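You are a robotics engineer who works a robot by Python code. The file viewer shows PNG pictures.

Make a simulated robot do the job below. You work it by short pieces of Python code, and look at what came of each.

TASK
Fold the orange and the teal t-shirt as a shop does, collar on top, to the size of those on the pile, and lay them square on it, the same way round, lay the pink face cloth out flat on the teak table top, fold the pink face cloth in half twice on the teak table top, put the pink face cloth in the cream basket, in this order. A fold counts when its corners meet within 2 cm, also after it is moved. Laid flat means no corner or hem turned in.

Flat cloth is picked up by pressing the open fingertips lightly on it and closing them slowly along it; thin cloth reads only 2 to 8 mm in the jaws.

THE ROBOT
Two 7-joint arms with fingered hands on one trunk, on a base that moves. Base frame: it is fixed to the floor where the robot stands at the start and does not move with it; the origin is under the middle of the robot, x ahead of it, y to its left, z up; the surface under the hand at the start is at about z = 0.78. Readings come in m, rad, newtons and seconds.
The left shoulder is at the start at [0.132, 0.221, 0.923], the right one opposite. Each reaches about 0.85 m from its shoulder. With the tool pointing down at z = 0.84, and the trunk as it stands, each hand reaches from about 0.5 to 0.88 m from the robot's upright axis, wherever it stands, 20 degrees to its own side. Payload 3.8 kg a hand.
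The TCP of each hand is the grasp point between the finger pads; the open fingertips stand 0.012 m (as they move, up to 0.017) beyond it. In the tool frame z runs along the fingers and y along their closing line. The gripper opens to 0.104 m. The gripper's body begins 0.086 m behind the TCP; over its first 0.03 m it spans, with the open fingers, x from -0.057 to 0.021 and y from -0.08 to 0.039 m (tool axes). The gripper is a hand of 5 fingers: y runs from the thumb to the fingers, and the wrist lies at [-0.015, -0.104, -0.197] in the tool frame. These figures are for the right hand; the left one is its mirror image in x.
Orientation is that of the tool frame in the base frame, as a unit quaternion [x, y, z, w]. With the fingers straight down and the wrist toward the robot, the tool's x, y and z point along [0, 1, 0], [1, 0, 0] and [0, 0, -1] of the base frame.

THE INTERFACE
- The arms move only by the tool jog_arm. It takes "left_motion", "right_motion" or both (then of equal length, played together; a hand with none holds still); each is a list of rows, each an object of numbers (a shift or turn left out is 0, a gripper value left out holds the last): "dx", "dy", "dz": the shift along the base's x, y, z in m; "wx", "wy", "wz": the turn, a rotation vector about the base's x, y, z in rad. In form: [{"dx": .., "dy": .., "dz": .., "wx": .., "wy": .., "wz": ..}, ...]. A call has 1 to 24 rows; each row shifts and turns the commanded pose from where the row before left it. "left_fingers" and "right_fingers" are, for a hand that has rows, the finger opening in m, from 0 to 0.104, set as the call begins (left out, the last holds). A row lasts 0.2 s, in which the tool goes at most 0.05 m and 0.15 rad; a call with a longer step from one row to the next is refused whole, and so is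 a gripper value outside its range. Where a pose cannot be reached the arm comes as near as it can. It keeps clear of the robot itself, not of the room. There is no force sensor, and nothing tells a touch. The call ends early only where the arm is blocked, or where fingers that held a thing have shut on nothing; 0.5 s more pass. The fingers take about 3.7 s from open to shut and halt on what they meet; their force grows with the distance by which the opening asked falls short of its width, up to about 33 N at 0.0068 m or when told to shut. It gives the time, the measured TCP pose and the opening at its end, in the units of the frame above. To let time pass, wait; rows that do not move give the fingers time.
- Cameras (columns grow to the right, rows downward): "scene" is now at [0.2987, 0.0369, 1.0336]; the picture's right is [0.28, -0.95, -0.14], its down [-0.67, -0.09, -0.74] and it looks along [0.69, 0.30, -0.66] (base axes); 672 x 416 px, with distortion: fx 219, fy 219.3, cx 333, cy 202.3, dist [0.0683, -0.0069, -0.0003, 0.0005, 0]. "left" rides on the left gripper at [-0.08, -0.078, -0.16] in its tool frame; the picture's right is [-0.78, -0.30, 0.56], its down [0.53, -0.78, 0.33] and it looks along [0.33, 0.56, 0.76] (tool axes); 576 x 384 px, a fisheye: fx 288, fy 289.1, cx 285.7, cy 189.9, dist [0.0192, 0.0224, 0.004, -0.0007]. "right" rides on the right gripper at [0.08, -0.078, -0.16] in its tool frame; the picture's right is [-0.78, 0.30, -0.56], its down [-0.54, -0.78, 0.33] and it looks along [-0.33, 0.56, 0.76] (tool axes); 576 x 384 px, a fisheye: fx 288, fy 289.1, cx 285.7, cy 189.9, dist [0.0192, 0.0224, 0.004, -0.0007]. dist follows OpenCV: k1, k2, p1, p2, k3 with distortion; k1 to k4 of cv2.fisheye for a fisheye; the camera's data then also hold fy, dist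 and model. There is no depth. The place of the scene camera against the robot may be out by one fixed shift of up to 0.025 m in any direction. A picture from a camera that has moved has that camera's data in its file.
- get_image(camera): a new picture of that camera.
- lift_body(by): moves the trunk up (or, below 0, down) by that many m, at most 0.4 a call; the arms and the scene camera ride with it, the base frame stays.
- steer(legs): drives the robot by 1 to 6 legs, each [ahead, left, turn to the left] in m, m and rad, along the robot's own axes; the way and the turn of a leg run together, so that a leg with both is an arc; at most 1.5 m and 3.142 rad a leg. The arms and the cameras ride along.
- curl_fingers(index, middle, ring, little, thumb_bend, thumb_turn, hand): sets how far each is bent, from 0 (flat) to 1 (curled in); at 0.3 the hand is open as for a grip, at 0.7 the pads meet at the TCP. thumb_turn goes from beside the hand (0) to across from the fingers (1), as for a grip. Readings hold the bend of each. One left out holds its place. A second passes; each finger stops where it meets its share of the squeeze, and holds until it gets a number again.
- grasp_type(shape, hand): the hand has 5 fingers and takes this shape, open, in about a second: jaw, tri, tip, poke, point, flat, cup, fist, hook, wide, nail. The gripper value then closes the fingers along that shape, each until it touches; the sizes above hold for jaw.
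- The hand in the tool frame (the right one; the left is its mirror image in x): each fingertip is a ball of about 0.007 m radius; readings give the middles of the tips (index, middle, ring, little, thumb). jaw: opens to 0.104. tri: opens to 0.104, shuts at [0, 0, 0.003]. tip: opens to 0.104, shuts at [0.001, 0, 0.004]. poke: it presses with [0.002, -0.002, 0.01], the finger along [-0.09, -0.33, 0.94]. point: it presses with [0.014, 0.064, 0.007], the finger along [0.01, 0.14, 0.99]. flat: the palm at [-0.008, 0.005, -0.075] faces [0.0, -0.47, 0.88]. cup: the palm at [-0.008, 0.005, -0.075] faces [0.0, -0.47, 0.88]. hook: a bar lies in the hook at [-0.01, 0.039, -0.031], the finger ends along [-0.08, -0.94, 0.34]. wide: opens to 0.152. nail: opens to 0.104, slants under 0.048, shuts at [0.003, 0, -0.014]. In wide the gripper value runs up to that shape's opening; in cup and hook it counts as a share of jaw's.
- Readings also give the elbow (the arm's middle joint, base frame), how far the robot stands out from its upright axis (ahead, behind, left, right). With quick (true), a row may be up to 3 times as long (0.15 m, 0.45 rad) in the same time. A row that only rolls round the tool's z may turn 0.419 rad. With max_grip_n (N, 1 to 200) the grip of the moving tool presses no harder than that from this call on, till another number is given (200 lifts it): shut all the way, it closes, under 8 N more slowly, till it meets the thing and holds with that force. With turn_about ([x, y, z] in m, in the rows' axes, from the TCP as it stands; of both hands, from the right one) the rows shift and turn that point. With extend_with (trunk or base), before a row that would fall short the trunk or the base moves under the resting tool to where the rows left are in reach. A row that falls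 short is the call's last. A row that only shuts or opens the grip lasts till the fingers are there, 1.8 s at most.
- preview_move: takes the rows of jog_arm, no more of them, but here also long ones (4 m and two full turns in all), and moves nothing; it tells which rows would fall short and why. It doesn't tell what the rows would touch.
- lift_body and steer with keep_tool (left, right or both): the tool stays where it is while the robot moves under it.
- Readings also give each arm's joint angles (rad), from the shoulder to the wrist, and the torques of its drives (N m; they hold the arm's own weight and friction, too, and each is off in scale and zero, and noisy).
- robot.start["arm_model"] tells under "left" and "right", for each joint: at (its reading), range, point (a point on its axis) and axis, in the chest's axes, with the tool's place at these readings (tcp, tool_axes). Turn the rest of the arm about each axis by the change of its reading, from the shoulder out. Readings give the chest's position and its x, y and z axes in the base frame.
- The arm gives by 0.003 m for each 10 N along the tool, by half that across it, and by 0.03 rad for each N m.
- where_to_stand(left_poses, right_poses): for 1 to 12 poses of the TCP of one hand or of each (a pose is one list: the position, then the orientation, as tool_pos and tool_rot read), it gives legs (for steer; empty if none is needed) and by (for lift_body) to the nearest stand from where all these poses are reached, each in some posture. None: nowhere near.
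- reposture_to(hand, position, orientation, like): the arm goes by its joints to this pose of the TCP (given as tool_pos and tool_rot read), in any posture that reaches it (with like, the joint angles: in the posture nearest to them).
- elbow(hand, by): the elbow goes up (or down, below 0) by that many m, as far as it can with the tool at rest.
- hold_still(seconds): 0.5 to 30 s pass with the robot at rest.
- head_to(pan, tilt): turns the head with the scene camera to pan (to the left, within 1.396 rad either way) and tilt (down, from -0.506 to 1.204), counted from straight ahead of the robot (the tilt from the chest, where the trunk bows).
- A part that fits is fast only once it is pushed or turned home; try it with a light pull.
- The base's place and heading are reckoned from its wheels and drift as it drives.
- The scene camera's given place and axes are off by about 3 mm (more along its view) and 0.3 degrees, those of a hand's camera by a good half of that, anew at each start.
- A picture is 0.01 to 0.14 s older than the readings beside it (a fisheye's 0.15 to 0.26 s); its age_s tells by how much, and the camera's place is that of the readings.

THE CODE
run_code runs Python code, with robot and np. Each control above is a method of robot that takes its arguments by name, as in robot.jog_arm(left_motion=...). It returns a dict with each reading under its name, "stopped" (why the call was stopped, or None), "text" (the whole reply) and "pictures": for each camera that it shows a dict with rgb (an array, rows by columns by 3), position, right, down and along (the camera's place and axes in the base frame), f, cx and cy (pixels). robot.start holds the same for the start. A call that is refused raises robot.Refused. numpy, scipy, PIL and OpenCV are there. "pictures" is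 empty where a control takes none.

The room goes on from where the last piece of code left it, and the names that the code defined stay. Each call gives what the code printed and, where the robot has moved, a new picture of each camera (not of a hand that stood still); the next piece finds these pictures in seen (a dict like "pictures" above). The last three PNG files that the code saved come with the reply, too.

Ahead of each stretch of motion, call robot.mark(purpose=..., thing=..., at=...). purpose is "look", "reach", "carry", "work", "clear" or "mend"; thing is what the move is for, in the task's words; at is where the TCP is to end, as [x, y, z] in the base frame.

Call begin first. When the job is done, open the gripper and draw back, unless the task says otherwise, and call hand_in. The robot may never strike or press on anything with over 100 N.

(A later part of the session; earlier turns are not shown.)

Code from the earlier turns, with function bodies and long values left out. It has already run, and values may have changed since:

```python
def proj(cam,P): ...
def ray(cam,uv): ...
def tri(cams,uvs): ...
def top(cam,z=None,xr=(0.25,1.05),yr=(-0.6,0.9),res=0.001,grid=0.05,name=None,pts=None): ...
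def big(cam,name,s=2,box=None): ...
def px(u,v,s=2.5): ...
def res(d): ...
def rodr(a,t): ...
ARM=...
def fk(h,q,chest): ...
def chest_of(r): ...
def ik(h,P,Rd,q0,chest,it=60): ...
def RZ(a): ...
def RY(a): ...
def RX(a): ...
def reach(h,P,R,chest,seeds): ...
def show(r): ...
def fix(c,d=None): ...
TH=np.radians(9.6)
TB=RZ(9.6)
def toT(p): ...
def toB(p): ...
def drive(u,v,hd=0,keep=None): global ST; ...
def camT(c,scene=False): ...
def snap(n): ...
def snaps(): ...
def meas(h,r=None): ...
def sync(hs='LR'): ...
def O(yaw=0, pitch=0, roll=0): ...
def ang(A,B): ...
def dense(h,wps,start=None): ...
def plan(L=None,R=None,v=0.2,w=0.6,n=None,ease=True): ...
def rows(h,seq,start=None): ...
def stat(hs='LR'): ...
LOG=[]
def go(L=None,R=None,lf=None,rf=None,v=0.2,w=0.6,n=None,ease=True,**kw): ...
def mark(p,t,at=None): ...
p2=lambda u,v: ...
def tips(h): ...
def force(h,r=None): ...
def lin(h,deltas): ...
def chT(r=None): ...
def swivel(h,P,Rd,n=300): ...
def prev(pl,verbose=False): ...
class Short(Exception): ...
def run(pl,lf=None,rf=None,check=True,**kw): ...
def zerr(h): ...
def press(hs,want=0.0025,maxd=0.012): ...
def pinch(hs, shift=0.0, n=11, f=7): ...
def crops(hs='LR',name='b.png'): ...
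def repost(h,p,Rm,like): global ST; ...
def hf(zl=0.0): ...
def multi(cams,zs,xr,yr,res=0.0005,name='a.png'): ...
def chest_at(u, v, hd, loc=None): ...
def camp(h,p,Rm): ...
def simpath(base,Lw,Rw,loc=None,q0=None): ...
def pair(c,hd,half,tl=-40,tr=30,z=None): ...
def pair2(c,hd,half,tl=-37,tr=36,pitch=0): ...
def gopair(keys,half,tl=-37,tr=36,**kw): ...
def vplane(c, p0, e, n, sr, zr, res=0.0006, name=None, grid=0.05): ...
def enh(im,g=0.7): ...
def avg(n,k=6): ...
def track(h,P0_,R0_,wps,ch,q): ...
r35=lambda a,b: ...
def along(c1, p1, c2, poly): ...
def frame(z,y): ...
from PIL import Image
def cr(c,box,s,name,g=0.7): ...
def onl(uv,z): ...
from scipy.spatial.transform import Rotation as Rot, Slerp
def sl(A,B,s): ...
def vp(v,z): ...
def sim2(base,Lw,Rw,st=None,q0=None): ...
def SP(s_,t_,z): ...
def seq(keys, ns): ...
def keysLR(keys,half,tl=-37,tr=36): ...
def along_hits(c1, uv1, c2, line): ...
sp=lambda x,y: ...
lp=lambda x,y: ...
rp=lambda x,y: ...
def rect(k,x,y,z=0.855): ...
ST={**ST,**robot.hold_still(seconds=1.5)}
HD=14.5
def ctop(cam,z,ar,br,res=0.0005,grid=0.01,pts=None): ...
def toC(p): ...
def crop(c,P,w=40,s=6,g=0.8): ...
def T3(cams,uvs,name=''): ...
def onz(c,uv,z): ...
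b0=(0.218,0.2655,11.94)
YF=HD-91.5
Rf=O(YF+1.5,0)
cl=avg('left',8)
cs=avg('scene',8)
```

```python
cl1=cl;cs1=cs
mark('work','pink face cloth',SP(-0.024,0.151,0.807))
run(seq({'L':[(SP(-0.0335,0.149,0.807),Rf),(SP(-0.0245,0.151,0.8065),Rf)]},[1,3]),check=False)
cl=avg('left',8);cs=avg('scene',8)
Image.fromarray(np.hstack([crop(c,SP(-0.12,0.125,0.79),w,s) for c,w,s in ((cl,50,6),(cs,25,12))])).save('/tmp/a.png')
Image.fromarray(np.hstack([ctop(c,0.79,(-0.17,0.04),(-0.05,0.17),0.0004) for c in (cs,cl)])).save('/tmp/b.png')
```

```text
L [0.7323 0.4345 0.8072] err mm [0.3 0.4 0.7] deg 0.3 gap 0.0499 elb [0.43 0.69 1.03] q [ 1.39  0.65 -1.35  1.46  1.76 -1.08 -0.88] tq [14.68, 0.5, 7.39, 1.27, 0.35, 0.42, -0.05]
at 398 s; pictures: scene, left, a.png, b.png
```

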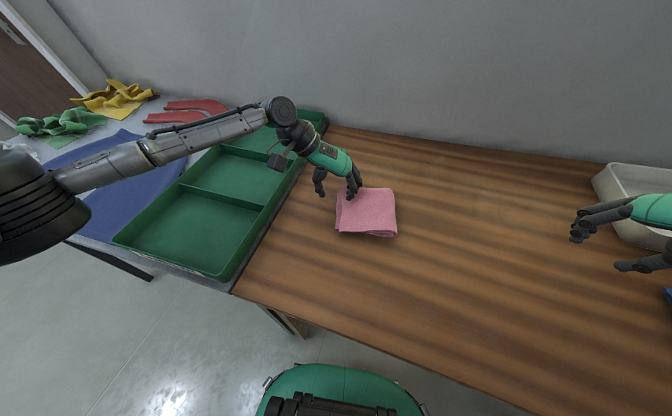

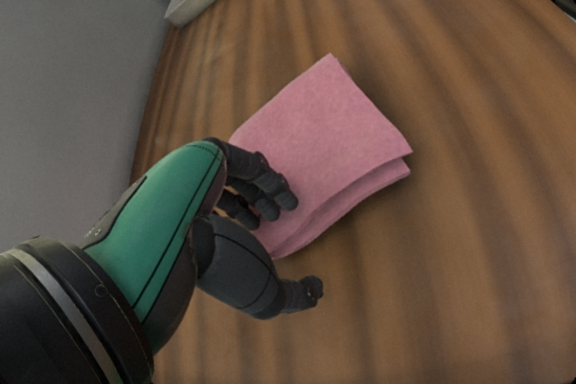

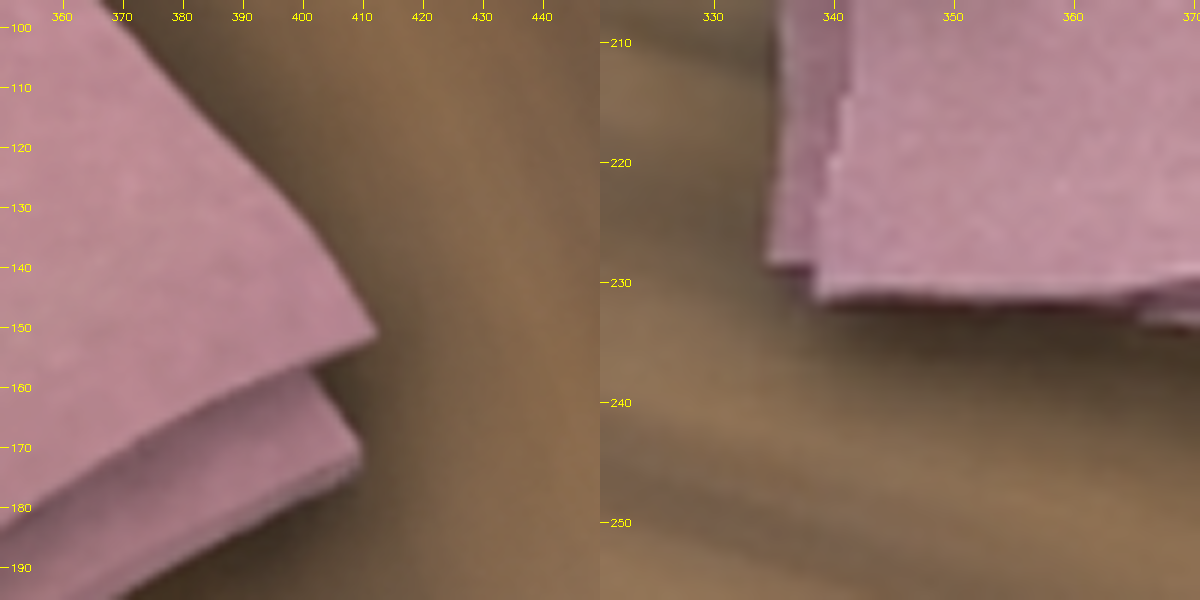

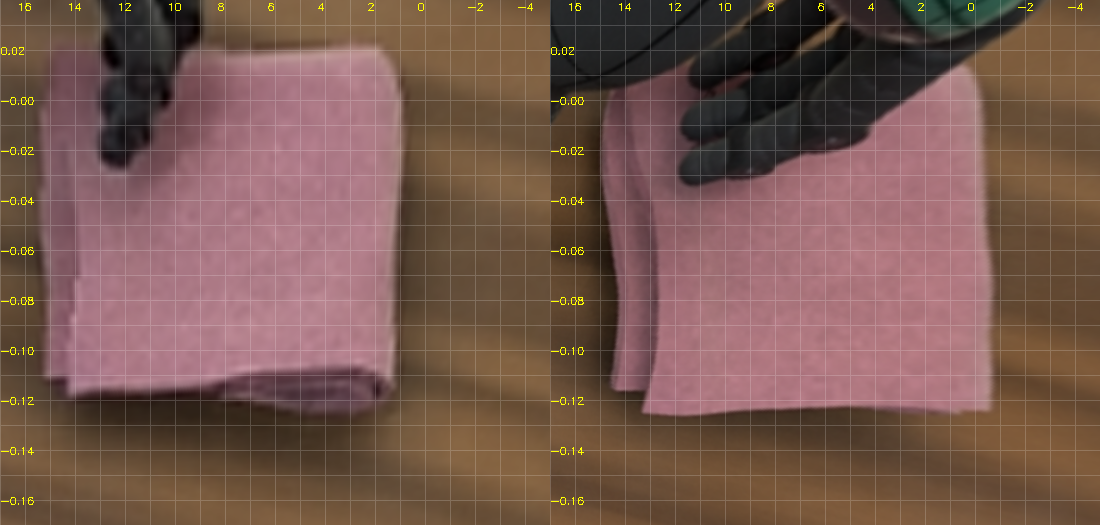

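```python
seenb=[]
for r_ in LOG:
    x,y,h=r_['robot x, y, heading'];b=(*toT([x,y,0])[:2].round(2),round(np.degrees(h-TH)),round(r_['chest position'][2],2))
    if not seenb or b[:3]!=seenb[-1][:3]: seenb.append(b)
print([tuple(float(x) for x in b) for b in seenb])
print(ST['trunk travel left (down, up)'])
YG=HD-92
def simk(b):
    # keep the left tool while the base moves
    q=np.array(ST['left_joint angles'],float);P=SP(-0.065,0.02,0.86);Rm=O(YG,-8)
    q=track('L',*meas('L'),[(P,Rm)],chest_at(*b0),q)[-1][1]
    for s in np.linspace(0,1,12):
        bb=np.array(b0)*(1-s)+np.array(b)*s
        q,e,pt=ik('left',P,Rm,q,chest_at(*bb),60)
    return {'L':q}
for b in [(0.23,0.03,-28),(0.23,0.0,-22),(0.22,0.0,-30),(0.23,-0.02,-18)]:
    print(b)
    sim2(b,[(SP(-0.065,0.02,0.86),O(YG,-8)),(SP(-0.065,0.02,0.79),O(YG,-12)),(SP(-0.06,-0.08,0.92),O(YG,5)),((0.87,-0.08,0.93),O(-85,10)),((0.885,-0.2,0.88),O(-88,15)),((0.885,-0.285,0.80),O(-88,20))],None,q0=simk(b))
```

```text
[(0.24, 0.06, 0.0, 1.12), (0.12, 0.06, 0.0, 1.12), (0.22, 0.09, 0.0, 1.12), (0.21, 0.19, -26.0, 1.12), (0.17, 0.2, 2.0, 1.12), (-0.0, 0.19, 2.0, 1.12), (-0.14, 0.19, 2.0, 1.12), (0.21, 0.16, 1.0, 1.12), (0.22, 0.16, 12.0, 1.12), (0.22, 0.13, -3.0, 1.12), (0.07, 0.14, -3.0, 1.12), (0.18, 0.12, -28.0, 1.12), (0.22, 0.27, 12.0, 1.12)]
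[-0.192, 0.264]
(0.23, 0.03, -28)
L 0 e0.000 m0.50(j4) elb [0.42 0.48 1.15] wr [0.72 0.37 1.07] q [ 1.4   2.06 -1.47  2.01  2.09 -1.03 -1.09]
L 1 e0.000 m0.54(j4) elb [0.45 0.48 1.15] wr [0.73 0.36 1.  ] q [ 1.32  1.96 -1.58  1.98  1.98 -0.87 -1.07]
L 2 e0.000 m0.48(j4) elb [0.46 0.48 1.14] wr [0.74 0.32 1.11] q [ 1.49  1.94 -1.39  2.03  2.22 -0.99 -0.97]
L 3 e0.000 m0.95(j5) elb [0.66 0.31 1.08] wr [0.87 0.06 1.11] q [ 1.55  0.97 -1.3   1.45  1.91 -0.97 -0.67]
L 4 e0.000 m0.92(j5) elb [0.68 0.2  1.05] wr [ 0.89 -0.05  1.04] q [ 1.49  0.58 -1.29  1.05  1.94 -0.87 -0.85]
L 5 e0.000 m0.42(j4) elb [0.64 0.08 1.02] wr [ 0.89 -0.12  0.95] q [ 1.4   0.16 -1.18  0.45  2.06 -0.82 -1.25]
(0.23, 0.0, -22)
L 0 e0.000 m0.59(j4) elb [0.42 0.47 1.14] wr [0.72 0.37 1.07] q [ 1.38  1.92 -1.41  1.92  2.09 -1.09 -1.13]
L 1 e0.000 m0.63(j4) elb [0.44 0.47 1.13] wr [0.73 0.36 1.  ] q [ 1.3   1.82 -1.52  1.89  1.98 -0.94 -1.11]
L 2 e0.000 m0.57(j4) elb [0.45 0.46 1.13] wr [0.74 0.32 1.11] q [ 1.47  1.8  -1.34  1.94  2.22 -1.04 -1.01]
L 3 e0.000 m0.92(j5) elb [0.64 0.29 1.08] wr [0.87 0.06 1.11] q [ 1.56  0.86 -1.3   1.37  1.94 -1.01 -0.74]
L 4 e0.000 m0.87(j2) elb [0.66 0.18 1.05] wr [ 0.89 -0.05  1.04] q [ 1.5   0.47 -1.29  0.97  1.97 -0.92 -0.92]
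L 5 e0.002 m0.15(j4) elb [0.62 0.04 1.04] wr [ 0.89 -0.12  0.95] q [ 1.45 -0.04 -1.15  0.19  2.1  -0.91 -1.4 ]
(0.22, 0.0, -30)
L 0 e0.000 m0.45(j2) elb [0.42 0.45 1.16] wr [0.72 0.37 1.07] q [ 1.4   2.12 -1.49  1.92  2.16 -1.07 -1.22]
L 1 e0.000 m0.55(j2) elb [0.44 0.45 1.15] wr [0.73 0.36 1.  ] q [ 1.34  2.01 -1.62  1.89  2.07 -0.9  -1.21]
L 2 e0.000 m0.55(j2) elb [0.44 0.45 1.14] wr [0.74 0.32 1.11] q [ 1.49  2.01 -1.41  1.96  2.28 -1.04 -1.09]
L 3 e0.000 m0.89(j5) elb [0.64 0.29 1.08] wr [0.87 0.06 1.11] q [ 1.53  1.09 -1.28  1.47  1.97 -0.99 -0.73]
L 4 e0.000 m0.87(j5) elb [0.67 0.19 1.05] wr [ 0.89 -0.05  1.04] q [ 1.47  0.72 -1.29  1.13  1.99 -0.88 -0.88]
L 5 e0.000 m0.65(j4) elb [0.65 0.1  1.01] wr [ 0.89 -0.12  0.95] q [ 1.36  0.36 -1.21  0.68  2.08 -0.79 -1.18]
(0.23, -0.02, -18)
L 0 e0.000 m0.67(j4) elb [0.41 0.46 1.13] wr [0.72 0.37 1.07] q [ 1.37  1.81 -1.38  1.85  2.08 -1.13 -1.15]
L 1 e0.000 m0.70(j4) elb [0.43 0.45 1.12] wr [0.73 0.36 1.  ] q [ 1.29  1.73 -1.47  1.82  1.98 -0.98 -1.14]
L 2 e0.000 m0.64(j4) elb [0.44 0.45 1.12] wr [0.74 0.32 1.11] q [ 1.45  1.7  -1.31  1.87  2.21 -1.08 -1.03]
L 3 e0.000 m0.91(j5) elb [0.63 0.28 1.08] wr [0.87 0.06 1.11] q [ 1.57  0.78 -1.3   1.31  1.96 -1.04 -0.79]
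L 4 e0.000 m0.79(j2) elb [0.64 0.17 1.05] wr [ 0.89 -0.05  1.04] q [ 1.51  0.39 -1.28  0.9   1.99 -0.96 -0.98]
L 5 e0.008 m0.22(j4) elb [0.61 0.04 1.03] wr [ 0.89 -0.12  0.95] q [ 1.44 -0.05 -1.17  0.26  2.1  -0.91 -1.38]
at 398 s; pictures: none, as the robot has not moved
```

```python
def rel2T(b,p): return RZ(b[2])@np.array(p,float)+[b[0],b[1],0]
def T2rel(b,p): return RZ(-b[2])@(np.array(p,float)-[b[0],b[1],0])
b1=(0.23,0.02,-30)
for P,y,pt_,ro in [((0.47,-0.14,1.04),25,65,0),((0.48,-0.14,1.06),25,75,0),((0.48,-0.14,1.04),25,70,30),((0.48,-0.14,1.04),25,70,-30)]:
    Rm=O(b0[2]+y,pt_,0)@RZ(ro)
    q=sim2(b0,None,[(rel2T(b0,P),Rm)])['R']
    pts=fk('right',q,chest_at(*b1))
    print('   after move: elbow',pts[2][3].round(2),'wrist',pts[2][5].round(2),'tcp',pts[0].round(2))
cs=snap('scene')
for z in (0.15,0.25,0.3): print(z,T2rel(b0,onz(cs,(345,364),z)).round(3),T2rel(b0,onz(cs,(400,381),z)).round(3),T2rel(b0,onz(cs,(424,412),z)).round(3))
print(T2rel(b1,(0.50,-0.313,0)))
```

```text
R 0 e0.025 m0.03(j4) elb [ 0.42 -0.21  1.09] wr [0.56 0.08 1.02] q [ 1.01  1.51 -1.2   2.48  2.15  0.68 -0.92]
   after move: elbow [ 0.31 -0.21  0.93] wrist [ 0.15 -0.62 -0.77] tcp [ 0.58 -0.35  1.03]
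R 0 e0.007 m0.03(j4) elb [ 0.45 -0.2   1.12] wr [0.56 0.08 1.01] q [ 2.28  1.4  -2.53  2.48  2.    0.96 -0.77]
   after move: elbow [ 0.43 -0.09  0.9 ] wrist [ 0.21 -0.74 -0.64] tcp [ 0.58 -0.34  1.06]
R 0 e0.029 m0.03(j4) elb [ 0.36 -0.12  0.88] wr [0.54 0.13 0.99] q [ 0.07  0.72 -0.31  2.48  2.39  0.66 -1.41]
   after move: elbow [-0.03 -0.81  0.59] wrist [ 0.35  0.22 -0.91] tcp [ 0.6  -0.35  1.03]
R 0 e0.000 m0.09(j4) elb [ 0.41 -0.22  1.1 ] wr [0.58 0.05 1.03] q [ 2.33  1.59 -2.45  2.43  1.59  0.42 -0.77]
   after move: elbow [ 0.25 -0.17  0.95] wrist [ 0.27 -0.93 -0.26] tcp [ 0.58 -0.34  1.04]
0.15 [0.244 0.003 0.15 ] [ 0.221 -0.201  0.15 ] [ 0.153 -0.273  0.15 ]
0.25 [0.239 0.004 0.25 ] [ 0.219 -0.18   0.25 ] [ 0.157 -0.246  0.25 ]
0.3 [0.236 0.005 0.3  ] [ 0.217 -0.17   0.3  ] [ 0.159 -0.232  0.3  ]
[ 0.40032686 -0.15338646  0.        ]
at 398 s; pictures: none, as the robot has not moved
```

```python
from scipy.optimize import minimize
q0=np.array(ST['right_joint angles'],float);rg=ARM['right']['rg'];print(q0,rg.T)
```

```text
[ 0.878  1.883 -1.009  2.07   2.047 -0.63  -0.639] [[-1.15192 -0.40143 -2.56563  0.03491 -2.86234 -2.00713 -3.00197]
 [ 2.96706  2.56563  2.56563  2.51327  2.86234  2.00713  3.00197]]
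at 398 s; pictures: none, as the robot has not moved
```

```python
ch0=chest_at(*b0);ch1=chest_at(*b1)
HP=np.array([[0,0.07,0.01],[0,-0.06,0.01],[-0.058,0.07,-0.06],[0.024,0.07,-0.06],[-0.058,-0.068,-0.1],[0.08,-0.078,-0.16],[-0.015,-0.104,-0.197]])
def geo(q,ch):
    p,R,ax,pt=fk('right',q,ch);return p,R,pt,HP@R.T+p
def cost(q):
    p,R,pt,H=geo(q,ch1);c=0.02*np.sum((q-q0)**2*np.array([1,1,1,1,0.4,0.4,0.3]))
    h=lambda x:np.sum(np.maximum(x,0)**2)
    c+=100*h(-0.385-H[:,1])+100*h(-0.33-pt[3][1])+100*h(-0.345-pt[5][1])+100*h(0.98-H[:,2])+100*h(H[:,0]-0.62)+100*h(H[:,2]-1.15)
    c+=100*h(H[:,1]+0.2)
    c+=3*h(rg[:,0]+0.3-q)+3*h(q-rg[:,1]+0.3)
    e=T2rel(b1,pt[3]);c+=100*h(e[1]+0.26)
    return c
o=minimize(cost,q0,method='BFGS');qp=o.x
print(o.fun,qp.round(2))
for nm,ch in (('now',ch0),('after',ch1)):
    p,R,pt,H=geo(qp,ch);print(nm,'tcp',p.round(3),'z',R[:,2].round(2),'y',R[:,1].round(2),'elb',pt[3].round(2),'wr',pt[5].round(2),'sh',pt[1].round(2));print(H.round(2).tolist())
for s in np.linspace(0,1,6):
    p,R,pt,H=geo(q0+(qp-q0)*s,ch0);print(p.round(2),H[:,2].min().round(3),pt[3].round(2))
```

```text
0.5469522155383071 [ 0.14  2.52  0.09  2.42  1.84  0.13 -0.41]
now tcp [0.709 0.226 1.027] z [ 0.66  0.12 -0.74] y [-0.01  0.99  0.15] elb [ 0.4  -0.09  1.35] wr [0.59 0.1  1.17] sh [0.32 0.06 1.11]
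[[0.71, 0.3, 1.03], [0.72, 0.17, 1.01], [0.71, 0.28, 1.12], [0.65, 0.29, 1.07], [0.69, 0.14, 1.13], [0.54, 0.14, 1.08], [0.59, 0.1, 1.17]]
after tcp [ 0.569 -0.337  1.027] z [ 0.57 -0.35 -0.74] y [0.65 0.74 0.15] elb [ 0.12 -0.37  1.35] wr [ 0.4  -0.35  1.17] sh [ 0.17 -0.2   1.11]
[[0.62, -0.29, 1.03], [0.54, -0.39, 1.01], [0.61, -0.3, 1.12], [0.57, -0.25, 1.07], [0.5, -0.39, 1.13], [0.39, -0.29, 1.08], [0.4, -0.35, 1.17]]
[ 0.7  -0.03  0.86] 0.85 [ 0.35 -0.22  1.17]
[ 0.73 -0.03  0.92] 0.902 [ 0.34 -0.21  1.21]
[ 0.76 -0.01  0.97] 0.954 [ 0.34 -0.19  1.25]
[0.76 0.05 1.01] 0.995 [ 0.35 -0.17  1.29]
[0.75 0.13 1.03] 1.015 [ 0.37 -0.13  1.32]
[0.71 0.23 1.03] 1.01 [ 0.4  -0.09  1.35]
at 398 s; pictures: none, as the robot has not moved
```

```python
def cost2(q):
    p,R,pt,H=geo(q,ch1)
    return cost(q)+100*max(pt[3][2]-0.93,0)**2
best=[]
for qi in ([0.3,0.3,-0.3,2.1,1.5,0,-0.6],[0.3,0.4,-0.5,2.1,0.8,-0.6,0],[0.5,0.3,-0.3,2.1,2.0,-0.6,-0.6]):
    o=minimize(cost2,np.array(qi),method='BFGS');best.append((o.fun,o.x));print(round(o.fun,3),o.x.round(2))
qp=min(best,key=lambda t:t[0])[1]
for nm,ch in (('now',ch0),('after',ch1)):
    p,R,pt,H=geo(qp,ch);print(nm,'tcp',p.round(3),'z',R[:,2].round(2),'y',R[:,1].round(2),'elb',pt[3].round(2),'wr',pt[5].round(2),'sh',pt[1].round(2));print(H.round(2).tolist())
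for s in np.linspace(0,1,6):
    p,R,pt,H=geo(q0+(qp-q0)*s,ch0);print(p.round(2),H[:,2].min().round(3),pt[3].round(2))
stat()
```

```text
0.064 [ 0.21  0.48 -0.24  2.22  2.26 -0.55 -1.27]
0.103 [ 0.12  0.54 -0.23  2.29  0.97  0.24 -0.51]
0.064 [ 0.21  0.48 -0.24  2.22  2.26 -0.55 -1.27]
now tcp [0.644 0.344 1.053] z [ 0.12  0.98 -0.15] y [0.16 0.13 0.98] elb [ 0.38 -0.06  0.85] wr [0.62 0.13 0.98] sh [0.32 0.06 1.11]
[[0.66, 0.36, 1.12], [0.64, 0.35, 0.99], [0.7, 0.29, 1.12], [0.62, 0.3, 1.13], [0.68, 0.23, 0.99], [0.53, 0.19, 1.01], [0.62, 0.13, 0.98]]
after tcp [ 0.599 -0.206  1.053] z [ 0.74  0.65 -0.15] y [ 0.21 -0.    0.98] elb [ 0.14 -0.33  0.85] wr [ 0.44 -0.35  0.98] sh [ 0.17 -0.2   1.11]
[[0.62, -0.2, 1.12], [0.59, -0.2, 0.99], [0.61, -0.29, 1.12], [0.55, -0.23, 1.13], [0.55, -0.31, 0.99], [0.41, -0.25, 1.01], [0.44, -0.35, 0.98]]
[ 0.7  -0.03  0.86] 0.85 [ 0.35 -0.22  1.17]
[0.69 0.11 0.85] 0.828 [ 0.41 -0.22  1.11]
[0.67 0.23 0.87] 0.837 [ 0.44 -0.2   1.04]
[0.64 0.31 0.92] 0.876 [ 0.44 -0.16  0.96]
[0.63 0.35 0.99] 0.934 [ 0.42 -0.11  0.9 ]
[0.64 0.34 1.05] 0.98 [ 0.38 -0.06  0.85]
L [0.7323 0.4345 0.8072] err mm [0.3 0.4 0.7] deg 0.3 gap 0.0499 elb [0.43 0.69 1.03] q [ 1.39  0.65 -1.35  1.46  1.76 -1.08 -0.88] tq [14.68, 0.5, 7.39, 1.27, 0.35, 0.42, -0.05]
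R [ 0.7016 -0.0283  0.8602] err mm [0.1 1.  0.2] deg 0.4 gap 0.0396 elb [ 0.35 -0.22  1.17] q [ 0.88  1.88 -1.01  2.07  2.05 -0.63 -0.64] tq [7.15, 6.96, 7.24, -0.47, 0.3, 0.87, 0.03]
at 398 s; pictures: none, as the robot has not moved
```

```python
def cost3(q):
    p,R,pt,H=geo(q,ch0);p1,R1,pt1,H1=geo(q,ch1)
    return cost2(q)+100*np.sum(np.maximum(H[:,1]-0.27,0)**2)+100*np.sum(np.maximum(H1[:,1]+0.235,0)**2)
best=[]
for qi in ([0.3,0.3,-0.3,2.1,1.5,0,-0.6],[0.3,0.4,-0.5,2.1,0.8,-0.6,0],[0.5,0.3,-0.3,2.1,2.0,-0.6,-0.6],[0.2,0.3,-0.3,2.2,2.0,0.3,-0.6],[0.0,0.3,-0.3,2.2,1.0,-0.8,0.3]):
    o=minimize(cost3,np.array(qi),method='BFGS');best.append((o.fun,o.x));print(round(o.fun,3),o.x.round(2))
qp=min(best,key=lambda t:t[0])[1]
for nm,ch in (('now',ch0),('after',ch1)):
    p,R,pt,H=geo(qp,ch);print(nm,'tcp',p.round(3),'z',R[:,2].round(2),'y',R[:,1].round(2),'elb',pt[3].round(2),'wr',pt[5].round(2),'sh',pt[1].round(2));print(H.round(2).tolist())
for s in np.linspace(0,1,6):
    p,R,pt,H=geo(q0+(qp-q0)*s,ch0);print(p.round(2),H[:,2].min().round(3),pt[3].round(2))
```

```text
0.103 [ 0.12  0.54 -0.23  2.29  0.97  0.24 -0.51]
0.103 [ 0.12  0.54 -0.23  2.29  0.97  0.24 -0.51]
0.095 [ 0.09  0.38 -0.12  2.27  2.57 -0.32 -0.18]
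0.11 [ 0.08  0.33 -0.1   2.28  2.49 -0.23 -1.97]
0.1 [ 0.19  0.51 -0.39  2.28  1.52  0.58 -1.45]
now tcp [0.673 0.263 1.129] z [-0.15  0.8   0.58] y [ 0.97 -0.    0.25] elb [ 0.35 -0.04  0.84] wr [0.6  0.12 0.98] sh [0.32 0.06 1.11]
[[0.74, 0.27, 1.15], [0.61, 0.27, 1.12], [0.76, 0.25, 1.07], [0.74, 0.2, 1.13], [0.63, 0.22, 1.01], [0.6, 0.09, 1.08], [0.6, 0.12, 0.98]]
after tcp [ 0.567 -0.286  1.129] z [0.42 0.69 0.58] y [ 0.72 -0.65  0.25] elb [ 0.12 -0.3   0.84] wr [ 0.42 -0.35  0.98] sh [ 0.17 -0.2   1.11]
[[0.62, -0.32, 1.15], [0.53, -0.24, 1.12], [0.62, -0.35, 1.07], [0.58, -0.38, 1.13], [0.51, -0.29, 1.01], [0.4, -0.37, 1.08], [0.42, -0.35, 0.98]]
[ 0.7  -0.03  0.86] 0.85 [ 0.35 -0.22  1.17]
[0.69 0.14 0.86] 0.841 [ 0.41 -0.22  1.11]
[0.65 0.26 0.91] 0.882 [ 0.44 -0.2   1.03]
[0.63 0.33 1.  ] 0.944 [ 0.43 -0.16  0.95]
[0.64 0.32 1.08] 0.981 [ 0.4  -0.1   0.88]
[0.67 0.26 1.13] 0.976 [ 0.35 -0.04  0.84]
at 398 s; pictures: none, as the robot has not moved
```

```python
for qp in (np.array([0.12,0.54,-0.23,2.29,0.97,0.24,-0.51]),np.array([0.15,0.5,-0.28,2.25,1.3,0.35,-0.6])):
  for nm,ch in (('now',ch0),('after',ch1)):
    p,R,pt,H=geo(qp,ch);print(nm,'tcp',p.round(3),'z',R[:,2].round(2),'y',R[:,1].round(2),'elb',pt[3].round(2),'wr',pt[5].round(2));print(H.round(2).tolist())
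  for s in np.linspace(0,1,6):
    p,R,pt,H=geo(q0+(qp-q0)*s,ch0);print(p.round(2),H[:,2].min().round(3),H[:,1].max().round(2),pt[3].round(2))
print(cs['position'],camp('L',*meas('L')))
```

```text
now tcp [0.743 0.256 1.082] z [0.81 0.59 0.02] y [-0.04  0.02  1.  ] elb [ 0.37 -0.08  0.86] wr [0.6  0.13 0.97]
[[0.75, 0.26, 1.15], [0.75, 0.26, 1.02], [0.73, 0.18, 1.15], [0.68, 0.24, 1.15], [0.7, 0.15, 1.01], [0.57, 0.23, 1.0], [0.6, 0.13, 0.97]]
after tcp [ 0.614 -0.338  1.082] z [ 0.99 -0.1   0.02] y [-0.01  0.04  1.  ] elb [ 0.11 -0.33  0.86] wr [ 0.42 -0.34  0.97]
[[0.62, -0.34, 1.15], [0.63, -0.34, 1.02], [0.55, -0.39, 1.15], [0.56, -0.3, 1.15], [0.51, -0.39, 1.01], [0.46, -0.24, 1.0], [0.42, -0.34, 0.97]]
[ 0.7  -0.03  0.86] 0.85 0.04 [ 0.35 -0.22  1.17]
[0.73 0.09 0.85] 0.825 0.16 [ 0.4  -0.22  1.11]
[0.74 0.21 0.87] 0.836 0.27 [ 0.43 -0.2   1.04]
[0.73 0.29 0.94] 0.887 0.34 [ 0.43 -0.17  0.97]
[0.74 0.3  1.02] 0.958 0.33 [ 0.41 -0.13  0.9 ]
[0.74 0.26 1.08] 0.975 0.26 [ 0.37 -0.08  0.86]
now tcp [0.758 0.25  1.08 ] z [0.78 0.62 0.05] y [ 0.13 -0.24  0.96] elb [ 0.37 -0.06  0.85] wr [0.6  0.14 0.97]
[[0.77, 0.24, 1.15], [0.76, 0.27, 1.02], [0.76, 0.15, 1.13], [0.71, 0.21, 1.15], [0.71, 0.16, 0.99], [0.57, 0.23, 1.02], [0.6, 0.14, 0.97]]
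after tcp [ 0.622 -0.352  1.08 ] z [ 1.   -0.06  0.05] y [-0.06 -0.26  0.96] elb [ 0.12 -0.33  0.85] wr [ 0.43 -0.33  0.97]
[[0.63, -0.37, 1.15], [0.64, -0.34, 1.02], [0.55, -0.42, 1.13], [0.56, -0.34, 1.15], [0.52, -0.38, 0.99], [0.47, -0.25, 1.02], [0.43, -0.33, 0.97]]
[ 0.7  -0.03  0.86] 0.85 0.04 [ 0.35 -0.22  1.17]
[0.73 0.1  0.85] 0.826 0.16 [ 0.41 -0.22  1.11]
[0.74 0.22 0.88] 0.839 0.28 [ 0.43 -0.2   1.04]
[0.74 0.3  0.95] 0.892 0.34 [ 0.44 -0.17  0.96]
[0.74 0.31 1.02] 0.964 0.32 [ 0.41 -0.12  0.9 ]
[0.76 0.25 1.08] 0.966 0.27 [ 0.37 -0.06  0.85]
[0.40035522 0.32389304 1.2201    ] [0.63554706 0.48963881 0.96743777]
at 398 s; pictures: none, as the robot has not moved
```

```python
mark('clear','pink face cloth',SP(-0.055,0.145,0.875))
pl=plan(R=[((0.725,0.10,0.99),O(43,48))])
n=len(pl['R'])
pl['L']=seq({'L':[(SP(-0.0245,0.151,0.826),Rf),(SP(-0.055,0.145,0.875),O(YG,-4))]},[2,n-2])['L']
run(pl)
q0=np.array(ST['right_joint angles'],float);qp=np.array([0.12,0.54,-0.23,2.29,0.97,0.24,-0.51])
for s in np.linspace(0,1,6):
    p,R,pt,H=geo(q0+(qp-q0)*s,ch0);print(p.round(2),H[:,2].min().round(3),H[:,1].max().round(2),pt[3].round(2))
cl=avg('left',8);cs=avg('scene',8)
Image.fromarray(np.hstack([crop(c,SP(-0.12,0.125,0.79),w,s) for c,w,s in ((cl,50,6),(cs,25,12))])).save('/tmp/a.png')
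Image.fromarray(np.hstack([ctop(c,0.79,(-0.17,0.04),(-0.05,0.17),0.0004) for c in (cs,cl)])).save('/tmp/b.png')
```

```text
R [0.7246 0.1016 0.9899] err mm [-0.4  1.6 -0.1] deg 0.2 gap 0.0396 elb [ 0.3  -0.23  1.07] q [ 2.08  2.   -2.07  2.38  2.55 -0.13 -1.23] tq [4.73, -2.43, 6.45, 1.25, 0.26, 0.56, -0.01]
L [0.7048 0.4205 0.8756] err mm [ 0.8 -0.2  0.6] deg 0.3 gap 0.0493 elb [0.43 0.7  1.06] q [ 1.53  0.69 -1.36  1.63  1.76 -1.19 -0.7 ] tq [14.54, 0.31, 8.1, 0.71, 0.46, 0.4, 0.0]
[0.72 0.1  0.99] 0.94 0.14 [ 0.29 -0.23  1.07]
[0.73 0.17 0.98] 0.933 0.23 [ 0.37 -0.23  1.11]
[0.7  0.28 0.99] 0.939 0.33 [ 0.45 -0.2   1.08]
[0.67 0.36 1.03] 0.976 0.4 [ 0.48 -0.16  1.01]
[0.69 0.35 1.09] 1.012 0.38 [ 0.45 -0.12  0.92]
[0.74 0.26 1.08] 0.975 0.26 [ 0.37 -0.08  0.86]
at 400 s; pictures: scene, right, left, a.png, b.png
```

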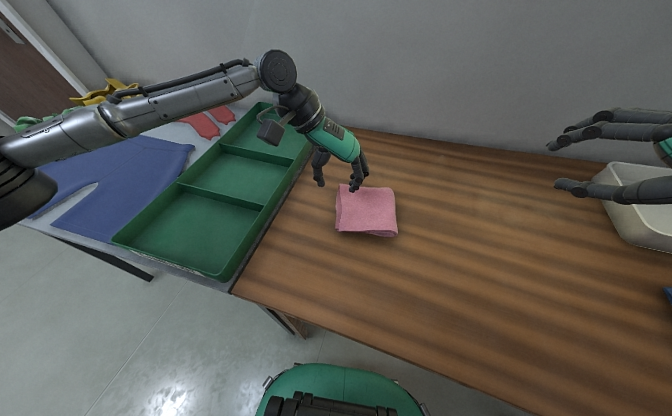

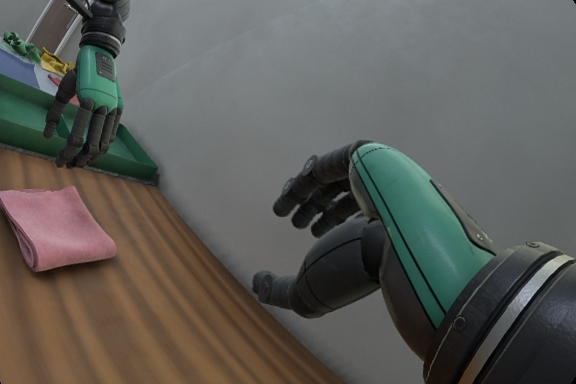

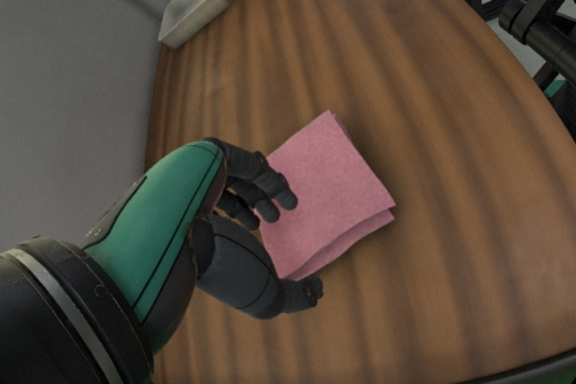

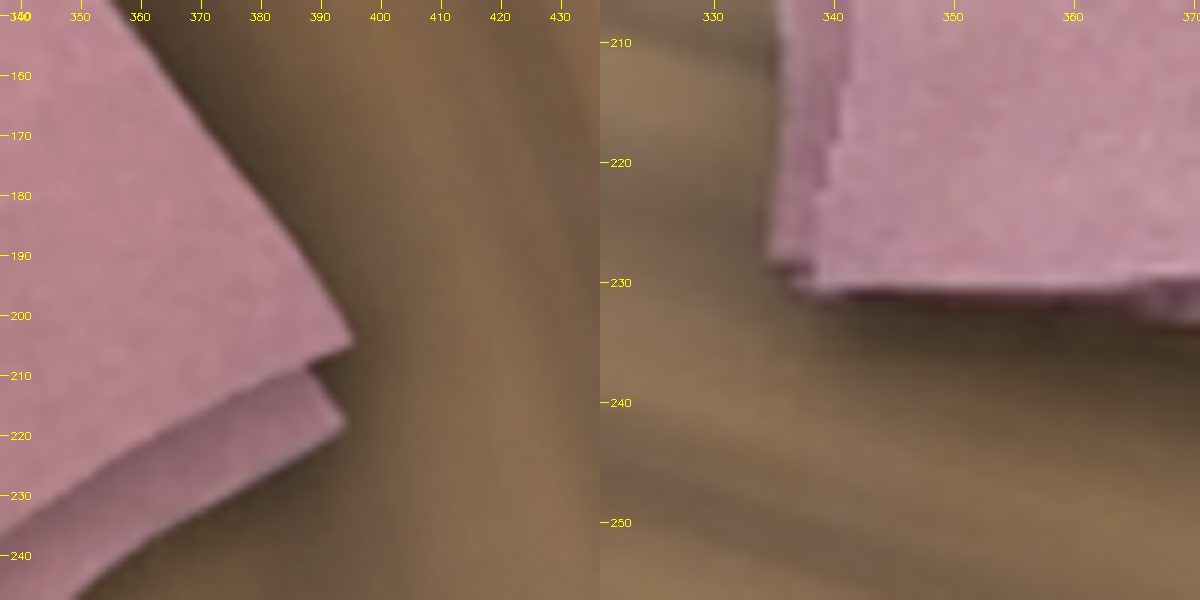

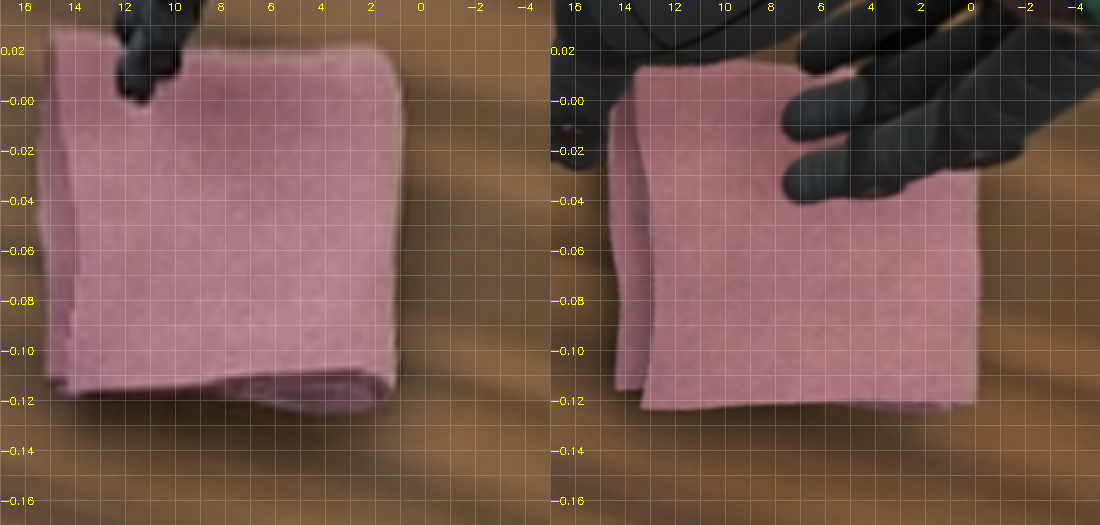

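```python
stat()
q0=np.array(ST['right_joint angles'],float)
P,Rm=geo(q0,ch0)[:2]
for sg in (1,-1):
    q=q0.copy();print('dir',sg);nprev=None
    for k in range(40):
        p,R,ax,pt=fk('right',q,ch0);J=np.vstack([np.cross(ax,p-pt).T,0.3*ax.T]);nv=np.linalg.svd(J)[2][-1]
        if nprev is None: nv=nv*sg*np.sign(nv[0])
        elif nv@nprev<0: nv=-nv
        nprev=nv;qn=q+0.12*nv
        if (qn<rg[:,0]+0.03).any() or (qn>rg[:,1]-0.03).any(): print(' limit',qn.round(2),pt[3].round(2));break
        q,e,pt=ik('right',P,Rm,qn,ch0)
        if k%5==4: print(' ',q.round(2),pt[3].round(2))
def cost4(q):
    c=cost2(q)
    for s in (0.2,0.4,0.6,0.8,1.0):
        p,R,pt,H=geo(q0+(q-q0)*s,ch0);c+=100*np.sum(np.maximum(H[:,1]-0.30,0)**2)+100*np.sum(np.maximum(0.88-H[:,2],0)**2)
    return c
for qi in ([0.12,0.54,-0.23,2.29,0.97,0.24,-0.51],[0.1,0.4,-0.1,2.27,2.5,-0.3,-1.2],[2.7,2.3,-2.3,2.3,2.5,0,-1.2],[0.3,0.4,-0.3,2.2,2.0,0.4,-1.5]):
    o=minimize(cost4,np.array(qi),method='BFGS');q=o.x;print(round(o.fun,3),q.round(2))
    p,R,pt,H=geo(q,ch1);print('  after tcp',p.round(2),'z',R[:,2].round(2),'y',R[:,1].round(2),'elb',pt[3].round(2),'wr',pt[5].round(2),'Hv',H[:,1].min().round(2),H[:,1].max().round(2))
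    print('  ',[ (geo(q0+(q-q0)*s,ch0)[0].round(2).tolist()) for s in np.linspace(0,1,6)])
```

```text
L [0.7048 0.4205 0.8756] err mm [ 0.8 -0.2  0.6] deg 0.3 gap 0.0493 elb [0.43 0.7  1.06] q [ 1.53  0.69 -1.36  1.63  1.76 -1.19 -0.7 ] tq [14.54, 0.31, 8.1, 0.71, 0.46, 0.4, 0.0]
R [0.7246 0.1016 0.9899] err mm [-0.4  1.6 -0.1] deg 0.2 gap 0.0396 elb [ 0.3  -0.23  1.07] q [ 2.08  2.   -2.07  2.38  2.55 -0.13 -1.23] tq [4.73, -2.43, 6.45, 1.25, 0.26, 0.56, -0.01]
dir 1
  [ 2.26  2.05 -2.21  2.38  2.14 -0.19 -0.86] [ 0.29 -0.22  1.04]
  [ 2.54  2.18 -2.4   2.38  1.79 -0.36 -0.6 ] [ 0.29 -0.2   0.99]
 limit [ 2.86  2.45 -2.54  2.38  1.56 -0.67 -0.53] [ 0.29 -0.16  0.92]
dir -1
 limit [ 1.98  1.98 -1.99  2.38  2.88 -0.11 -1.54] [ 0.3  -0.23  1.08]
0.231 [ 0.37  0.42 -0.7   2.22  1.05  1.77 -0.89]
  after tcp [ 0.44 -0.38  1.13] z [ 0.31 -0.79  0.53] y [-0.92 -0.1   0.39] elb [ 0.19 -0.33  0.85] wr [ 0.47 -0.22  0.97] Hv -0.39 -0.2
   [[0.72, 0.1, 0.99], [0.77, 0.15, 1.0], [0.77, 0.25, 1.05], [0.72, 0.3, 1.13], [0.68, 0.23, 1.17], [0.64, 0.11, 1.13]]
0.711 [-0.24  0.8  -0.03  2.37  0.58  0.77  0.22]
  after tcp [ 0.5  -0.32  1.1 ] z [0.94 0.19 0.27] y [-0.26 -0.06  0.96] elb [ 0.02 -0.36  0.91] wr [ 0.35 -0.36  0.94] Hv -0.39 -0.26
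   [[0.72, 0.1, 0.99], [0.74, 0.15, 0.98], [0.72, 0.24, 1.0], [0.68, 0.3, 1.05], [0.66, 0.28, 1.1], [0.64, 0.2, 1.1]]
0.895 [ 2.66  2.37 -2.38  2.66  2.18 -0.77 -1.07]
  after tcp [ 0.45 -0.27  1.05] z [ 0.75  0.29 -0.59] y [0.42 0.48 0.77] elb [-0.03 -0.34  0.95] wr [ 0.27 -0.39  1.09] Hv -0.39 -0.23
   [[0.72, 0.1, 0.99], [0.69, 0.12, 1.01], [0.66, 0.14, 1.02], [0.63, 0.16, 1.03], [0.6, 0.18, 1.04], [0.57, 0.2, 1.05]]
0.231 [ 0.37  0.42 -0.7   2.22  1.05  1.77 -0.89]
  after tcp [ 0.44 -0.38  1.13] z [ 0.31 -0.79  0.53] y [-0.92 -0.1   0.39] elb [ 0.19 -0.33  0.85] wr [ 0.47 -0.22  0.97] Hv -0.39 -0.2
   [[0.72, 0.1, 0.99], [0.77, 0.15, 1.0], [0.77, 0.25, 1.05], [0.72, 0.3, 1.13], [0.68, 0.23, 1.17], [0.64, 0.11, 1.13]]
at 400 s; pictures: none, as the robot has not moved
```

```python
def cloud(h,q,ch):
    p,R,ax,pt=fk(h,q,ch);hp=HP*np.array([1 if h=='right' else -1,1,1]);hp=np.vstack([hp,(hp[2]+hp[6])/2,(hp[3]+hp[6])/2,(hp[0]+hp[2])/2])
    return np.vstack([hp@R.T+p,[pt[3]+(pt[5]-pt[3])*s for s in (0,0.33,0.66)]])
CL=cloud('left',np.array(ST['left_joint angles'],float),ch0)
for q in ([0.25,0.45,-0.45,2.25,1.0,0.95,-0.7],[0.3,0.42,-0.55,2.22,1.0,1.2,-0.7],[0.3,0.42,-0.55,2.2,1.2,1.2,-0.9],[0.35,0.45,-0.62,2.1,1.1,1.2,-0.7]):
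    q=np.array(q);d=[np.linalg.norm(cloud('right',q0+(q-q0)*s,ch0)[:,None]-CL[None],axis=2).min() for s in np.linspace(0,1,21)]
    p,R,pt,H=geo(q,ch1);print(q,'min d %.3f'%min(d),'after tcp',p.round(2),'z',R[:,2].round(2),'y',R[:,1].round(2),'elb',pt[3].round(2),'wr',pt[5].round(2),'Hv',H[:,1].min().round(2),H[:,1].max().round(2),'Hz',H[:,2].min().round(2))
    print('   max dev',max(np.linalg.norm(np.cross(geo(q0+(q-q0)*s,ch0)[0]-P,(geo(q,ch0)[0]-P)/np.linalg.norm(geo(q,ch0)[0]-P))) for s in np.linspace(0,1,11)).round(3))
```

```text
[ 0.25  0.45 -0.45  2.25  1.    0.95 -0.7 ] min d 0.082 after tcp [ 0.55 -0.35  1.17] z [ 0.76 -0.39  0.52] y [-0.59 -0.07  0.81] elb [ 0.15 -0.32  0.84] wr [ 0.45 -0.28  0.97] Hv -0.39 -0.21 Hz 0.97
   max dev 0.167
[ 0.3   0.42 -0.55  2.22  1.    1.2  -0.7 ] min d 0.094 after tcp [ 0.52 -0.35  1.17] z [ 0.64 -0.48  0.6 ] y [-0.73 -0.14  0.67] elb [ 0.17 -0.32  0.84] wr [ 0.47 -0.26  0.97] Hv -0.38 -0.2 Hz 0.97
   max dev 0.172
[ 0.3   0.42 -0.55  2.2   1.2   1.2  -0.9 ] min d 0.098 after tcp [ 0.54 -0.39  1.13] z [ 0.68 -0.61  0.41] y [-0.62 -0.19  0.76] elb [ 0.17 -0.32  0.84] wr [ 0.47 -0.26  0.96] Hv -0.41 -0.21 Hz 0.97
   max dev 0.164
[ 0.35  0.45 -0.62  2.1   1.1   1.2  -0.7 ] min d 0.091 after tcp [ 0.57 -0.36  1.12] z [ 0.74 -0.47  0.49] y [-0.63 -0.2   0.75] elb [ 0.18 -0.33  0.85] wr [ 0.48 -0.26  0.94] Hv -0.4 -0.2 Hz 0.94
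   max dev 0.124
at 400 s; pictures: none, as the robot has not moved
```

```python
mark('reach','cream basket',meas('L')[0])
drive(0.225,0.18,-4,keep='left');sync();stat()
x,y,h=ST['robot x, y, heading'];bn=(*toT([x,y,0])[:2],np.degrees(h-TH));chn=chest_at(*bn)
q0=np.array(ST['right_joint angles'],float);qp=np.array([0.2,0.5,-0.35,2.22,1.0,0.6,-0.6])
CL=cloud('left',np.array(ST['left_joint angles'],float),chn)
print('min d',min(np.linalg.norm(cloud('right',q0+(qp-q0)*s,chn)[:,None]-CL[None],axis=2).min() for s in np.linspace(0,1,21)))
for s in np.linspace(0,1,6):
    p,R,pt,H=geo(q0+(qp-q0)*s,chn);print(p.round(2),H[:,2].min().round(3),pt[3].round(2),pt[5].round(2))
p,R,pt,H=geo(qp,chest_at(0.23,0.03,-30));print('after tcp',p.round(2),'elb',pt[3].round(2),'wr',pt[5].round(2),'Hv',H[:,1].min().round(2),H[:,1].max().round(2),'Hz',H[:,2].min().round(2))
```

```text
base [0.228 0.179 0.   ] -4.04 None
L [0.7055 0.4194 0.8756] err mm [0. 0. 0.] deg 0.0 gap 0.0493 elb [0.41 0.67 1.09] q [ 1.39  1.36 -1.25  1.88  1.92 -1.15 -0.87] tq [9.71, 2.74, 7.58, 0.25, 0.45, 0.34, 0.02]
R [ 0.6672 -0.1181  0.9897] err mm [0. 0. 0.] deg 0.0 gap 0.0396 elb [ 0.16 -0.32  1.07] q [ 2.08  2.   -2.08  2.38  2.55 -0.13 -1.23] tq [3.71, -2.88, 7.02, 1.28, 0.15, 0.65, 0.08]
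min d 0.23811603595170452
[ 0.67 -0.12  0.99] 0.938 [ 0.16 -0.32  1.07] [ 0.48 -0.23  1.04]
[ 0.7  -0.06  0.98] 0.936 [ 0.24 -0.34  1.11] [ 0.53 -0.18  1.05]
[0.72 0.05 1.  ] 0.951 [ 0.32 -0.33  1.08] [ 0.56 -0.11  1.04]
[0.71 0.13 1.05] 0.998 [ 0.37 -0.3   1.01] [ 0.57 -0.04  1.02]
[0.71 0.12 1.12] 1.001 [ 0.36 -0.25  0.92] [ 0.57 -0.01  1.  ]
[0.72 0.01 1.12] 0.961 [ 0.29 -0.18  0.85] [ 0.56 -0.03  0.96]
after tcp [ 0.6  -0.34  1.12] elb [ 0.13 -0.32  0.85] wr [ 0.44 -0.31  0.96] Hv -0.39 -0.22 Hz 0.96
at 403 s; pictures: scene, right
```

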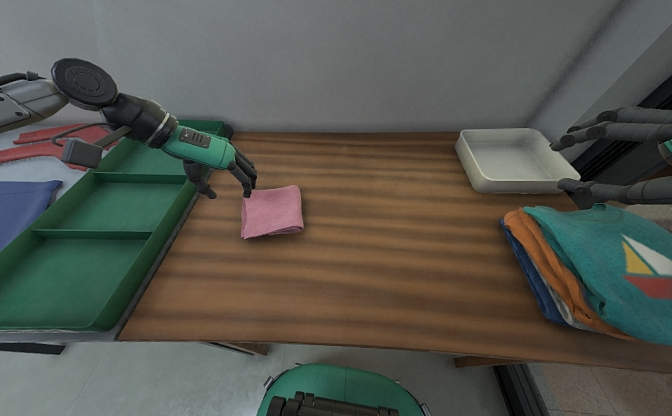

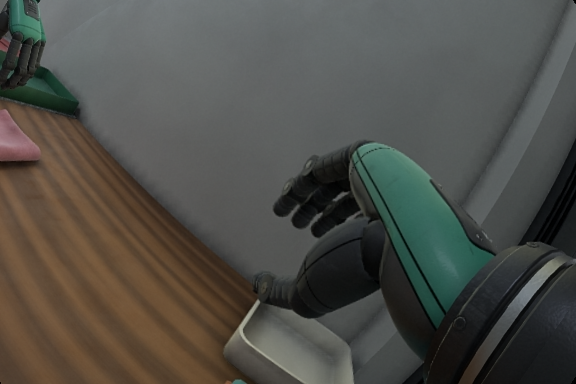

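```python
csA=avg('scene',8);crA=avg('right',4)
p,R,pt,H=geo(qp,chn)
mark('clear','cream basket',p)
ST=robot.reposture_to(hand='right',position=[float(a) for a in toB(p)],orientation=[float(a) for a in Rot.from_matrix(TB@R).as_quat()],like=[float(a) for a in qp])
print(ST['stopped']);sync();stat()
q=np.array(ST['right_joint angles'],float)
p,R,pt,H=geo(q,chest_at(0.23,0.03,-30));print('after tcp',p.round(2),'elb',pt[3].round(2),'wr',pt[5].round(2),'Hv',H[:,1].min().round(2),H[:,1].max().round(2),'Hz',H[:,2].min().round(2))
if pt[3][1]>-0.36 and H[:,1].min()>-0.41 and H[:,2].min()>0.93:
    mark('reach','cream basket',meas('L')[0])
    drive(0.23,0.03,-30,keep='left');sync();stat()
    print(ST['stands out'])
```

```text
Traceback (most recent call last):
  File "code184", line 4, in <module>
    ST=robot.reposture_to(hand='right',position=[float(a) for a in toB(p)],orientation=[float(a) for a in Rot.from_matrix(TB@R).as_quat()],like=[float(a) for a in qp])
Refused: it found no way there; nothing moved
at 403 s; pictures: scene
```

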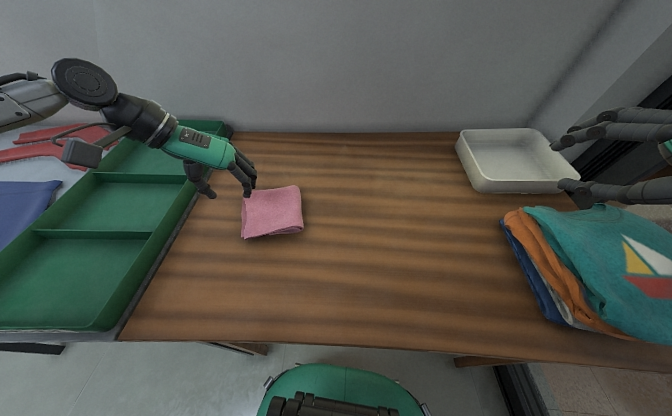

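```python
ch1=chest_at(0.23,0.03,-30)
P=geo(q0,chn)[0]
def dev(q):
    E=geo(q,chn)[0];o=[]
    for s in np.linspace(0,1,21):
        x=geo(q0+(q-q0)*s,chn)[0];t=np.clip((x-P)@(E-P)/((E-P)@(E-P)),0,1);o.append(np.linalg.norm(x-P-t*(E-P)))
    return max(o)
cands=[[0.35,0.45,-0.62,2.1,1.1,1.2,-0.7],[0.4,0.55,-0.6,2.1,1.1,1.0,-0.7],[0.5,0.55,-0.75,2.1,1.2,1.2,-0.7],[0.5,0.5,-0.7,2.0,1.3,0.9,-0.9],[0.6,0.45,-0.85,2.0,1.3,1.2,-0.8]]
for q in cands:
    q=np.array(q);p,R,pt,H=geo(q,ch1)
    print(q,'dev %.3f'%dev(q),'after tcp',p.round(2),'elb',pt[3].round(2),'wr',pt[5].round(2),'Hv',H[:,1].min().round(2),H[:,1].max().round(2),'Hz',H[:,2].min().round(2))
print(dev(qp))
p,R,pt,H=geo(qp,chn)
r_=robot.preview_move(right_motion=rows('R',[(p,R)]));print(r_['text'][:600])
```

```text
[ 0.35  0.45 -0.62  2.1   1.1   1.2  -0.7 ] dev 0.129 after tcp [ 0.57 -0.35  1.12] elb [ 0.17 -0.32  0.85] wr [ 0.48 -0.25  0.94] Hv -0.39 -0.19 Hz 0.94
[ 0.4   0.55 -0.6   2.1   1.1   1.   -0.7 ] dev 0.106 after tcp [ 0.6  -0.34  1.13] elb [ 0.17 -0.35  0.86] wr [ 0.48 -0.28  0.95] Hv -0.38 -0.2 Hz 0.95
[ 0.5   0.55 -0.75  2.1   1.2   1.2  -0.7 ] dev 0.107 after tcp [ 0.59 -0.32  1.14] elb [ 0.19 -0.36  0.87] wr [ 0.49 -0.25  0.95] Hv -0.37 -0.18 Hz 0.95
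[ 0.5  0.5 -0.7  2.   1.3  0.9 -0.9] dev 0.067 after tcp [ 0.66 -0.33  1.09] elb [ 0.2  -0.35  0.86] wr [ 0.51 -0.27  0.94] Hv -0.37 -0.19 Hz 0.94
[ 0.6   0.45 -0.85  2.    1.3   1.2  -0.8 ] dev 0.085 after tcp [ 0.63 -0.31  1.12] elb [ 0.23 -0.35  0.87] wr [ 0.52 -0.22  0.95] Hv -0.36 -0.16 Hz 0.95
0.137794277478002
every row is in reach
right fingertips at the last pose, as now bent (base frame): [[0.704, 0.13, 1.145], [0.711, 0.113, 1.143], [0.714, 0.097, 1.14], [0.709, 0.078, 1.138], [0.718, 0.134, 1.091]]
at 403 s; pictures: scene
```

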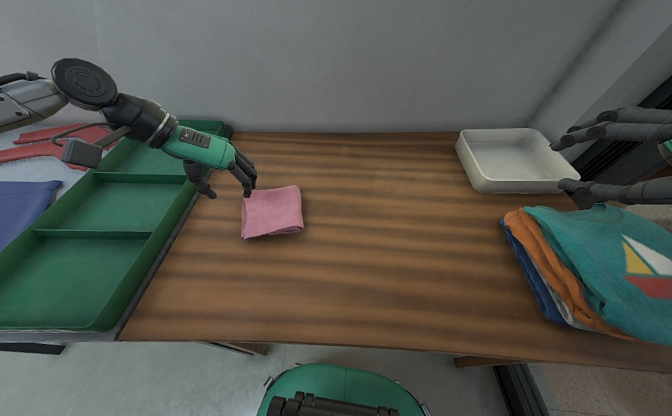

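```python
cands=[[0.5,0.45,-0.55,2.1,1.3,0.5,-0.9],[0.55,0.45,-0.62,2.1,1.4,0.7,-1.0],[0.6,0.45,-0.6,2.05,1.5,0.4,-1.0],[0.6,0.45,-0.7,2.1,1.7,0.6,-1.3],[0.7,0.4,-0.7,2.0,1.6,0.5,-1.2]]
done=False
for q in cands:
    q=np.array(q);p,R,pt,H=geo(q,ch1)
    ok=pt[3][1]>-0.375 and H[:,1].min()>-0.41 and H[:,2].min()>0.955
    print(q,ok,'dev %.3f'%dev(q),'after tcp',p.round(2),'elb',pt[3].round(2),'wr',pt[5].round(2),'Hv',H[:,1].min().round(2),H[:,1].max().round(2),'Hz',H[:,2].min().round(2))
    if not ok: continue
    p,R,pt,H=geo(q,chn)
    mark('clear','cream basket',p)
    try:
        ST=robot.reposture_to(hand='right',position=[float(a) for a in toB(p)],orientation=[float(a) for a in Rot.from_matrix(TB@R).as_quat()],like=[float(a) for a in q])
        done=True;print(ST['stopped']);sync();stat();break
    except robot.Refused as e: print('refused',e)
```

```text
[ 0.5   0.45 -0.55  2.1   1.3   0.5  -0.9 ] True dev 0.103 after tcp [ 0.67 -0.3   1.14] elb [ 0.21 -0.34  0.86] wr [ 0.5  -0.28  1.  ] Hv -0.35 -0.19 Hz 1.0
None
L [0.7053 0.4189 0.8756] err mm [0. 0. 0.] deg 0.0 gap 0.0493 elb [0.41 0.67 1.09] q [ 1.39  1.35 -1.26  1.87  1.92 -1.15 -0.87] tq [9.36, 3.01, 7.63, 0.42, 0.43, 0.44, 0.01]
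R [0.7693 0.0786 1.138 ] err mm [0. 0. 0.] deg 0.0 gap 0.0396 elb [ 0.48 -0.25  1.13] q [ 1.89  0.8  -2.08  2.1   2.03  1.52 -0.8 ] tq [17.25, -0.13, 7.22, 0.24, -0.59, 0.5, 0.06]
at 406 s; pictures: scene, right
```

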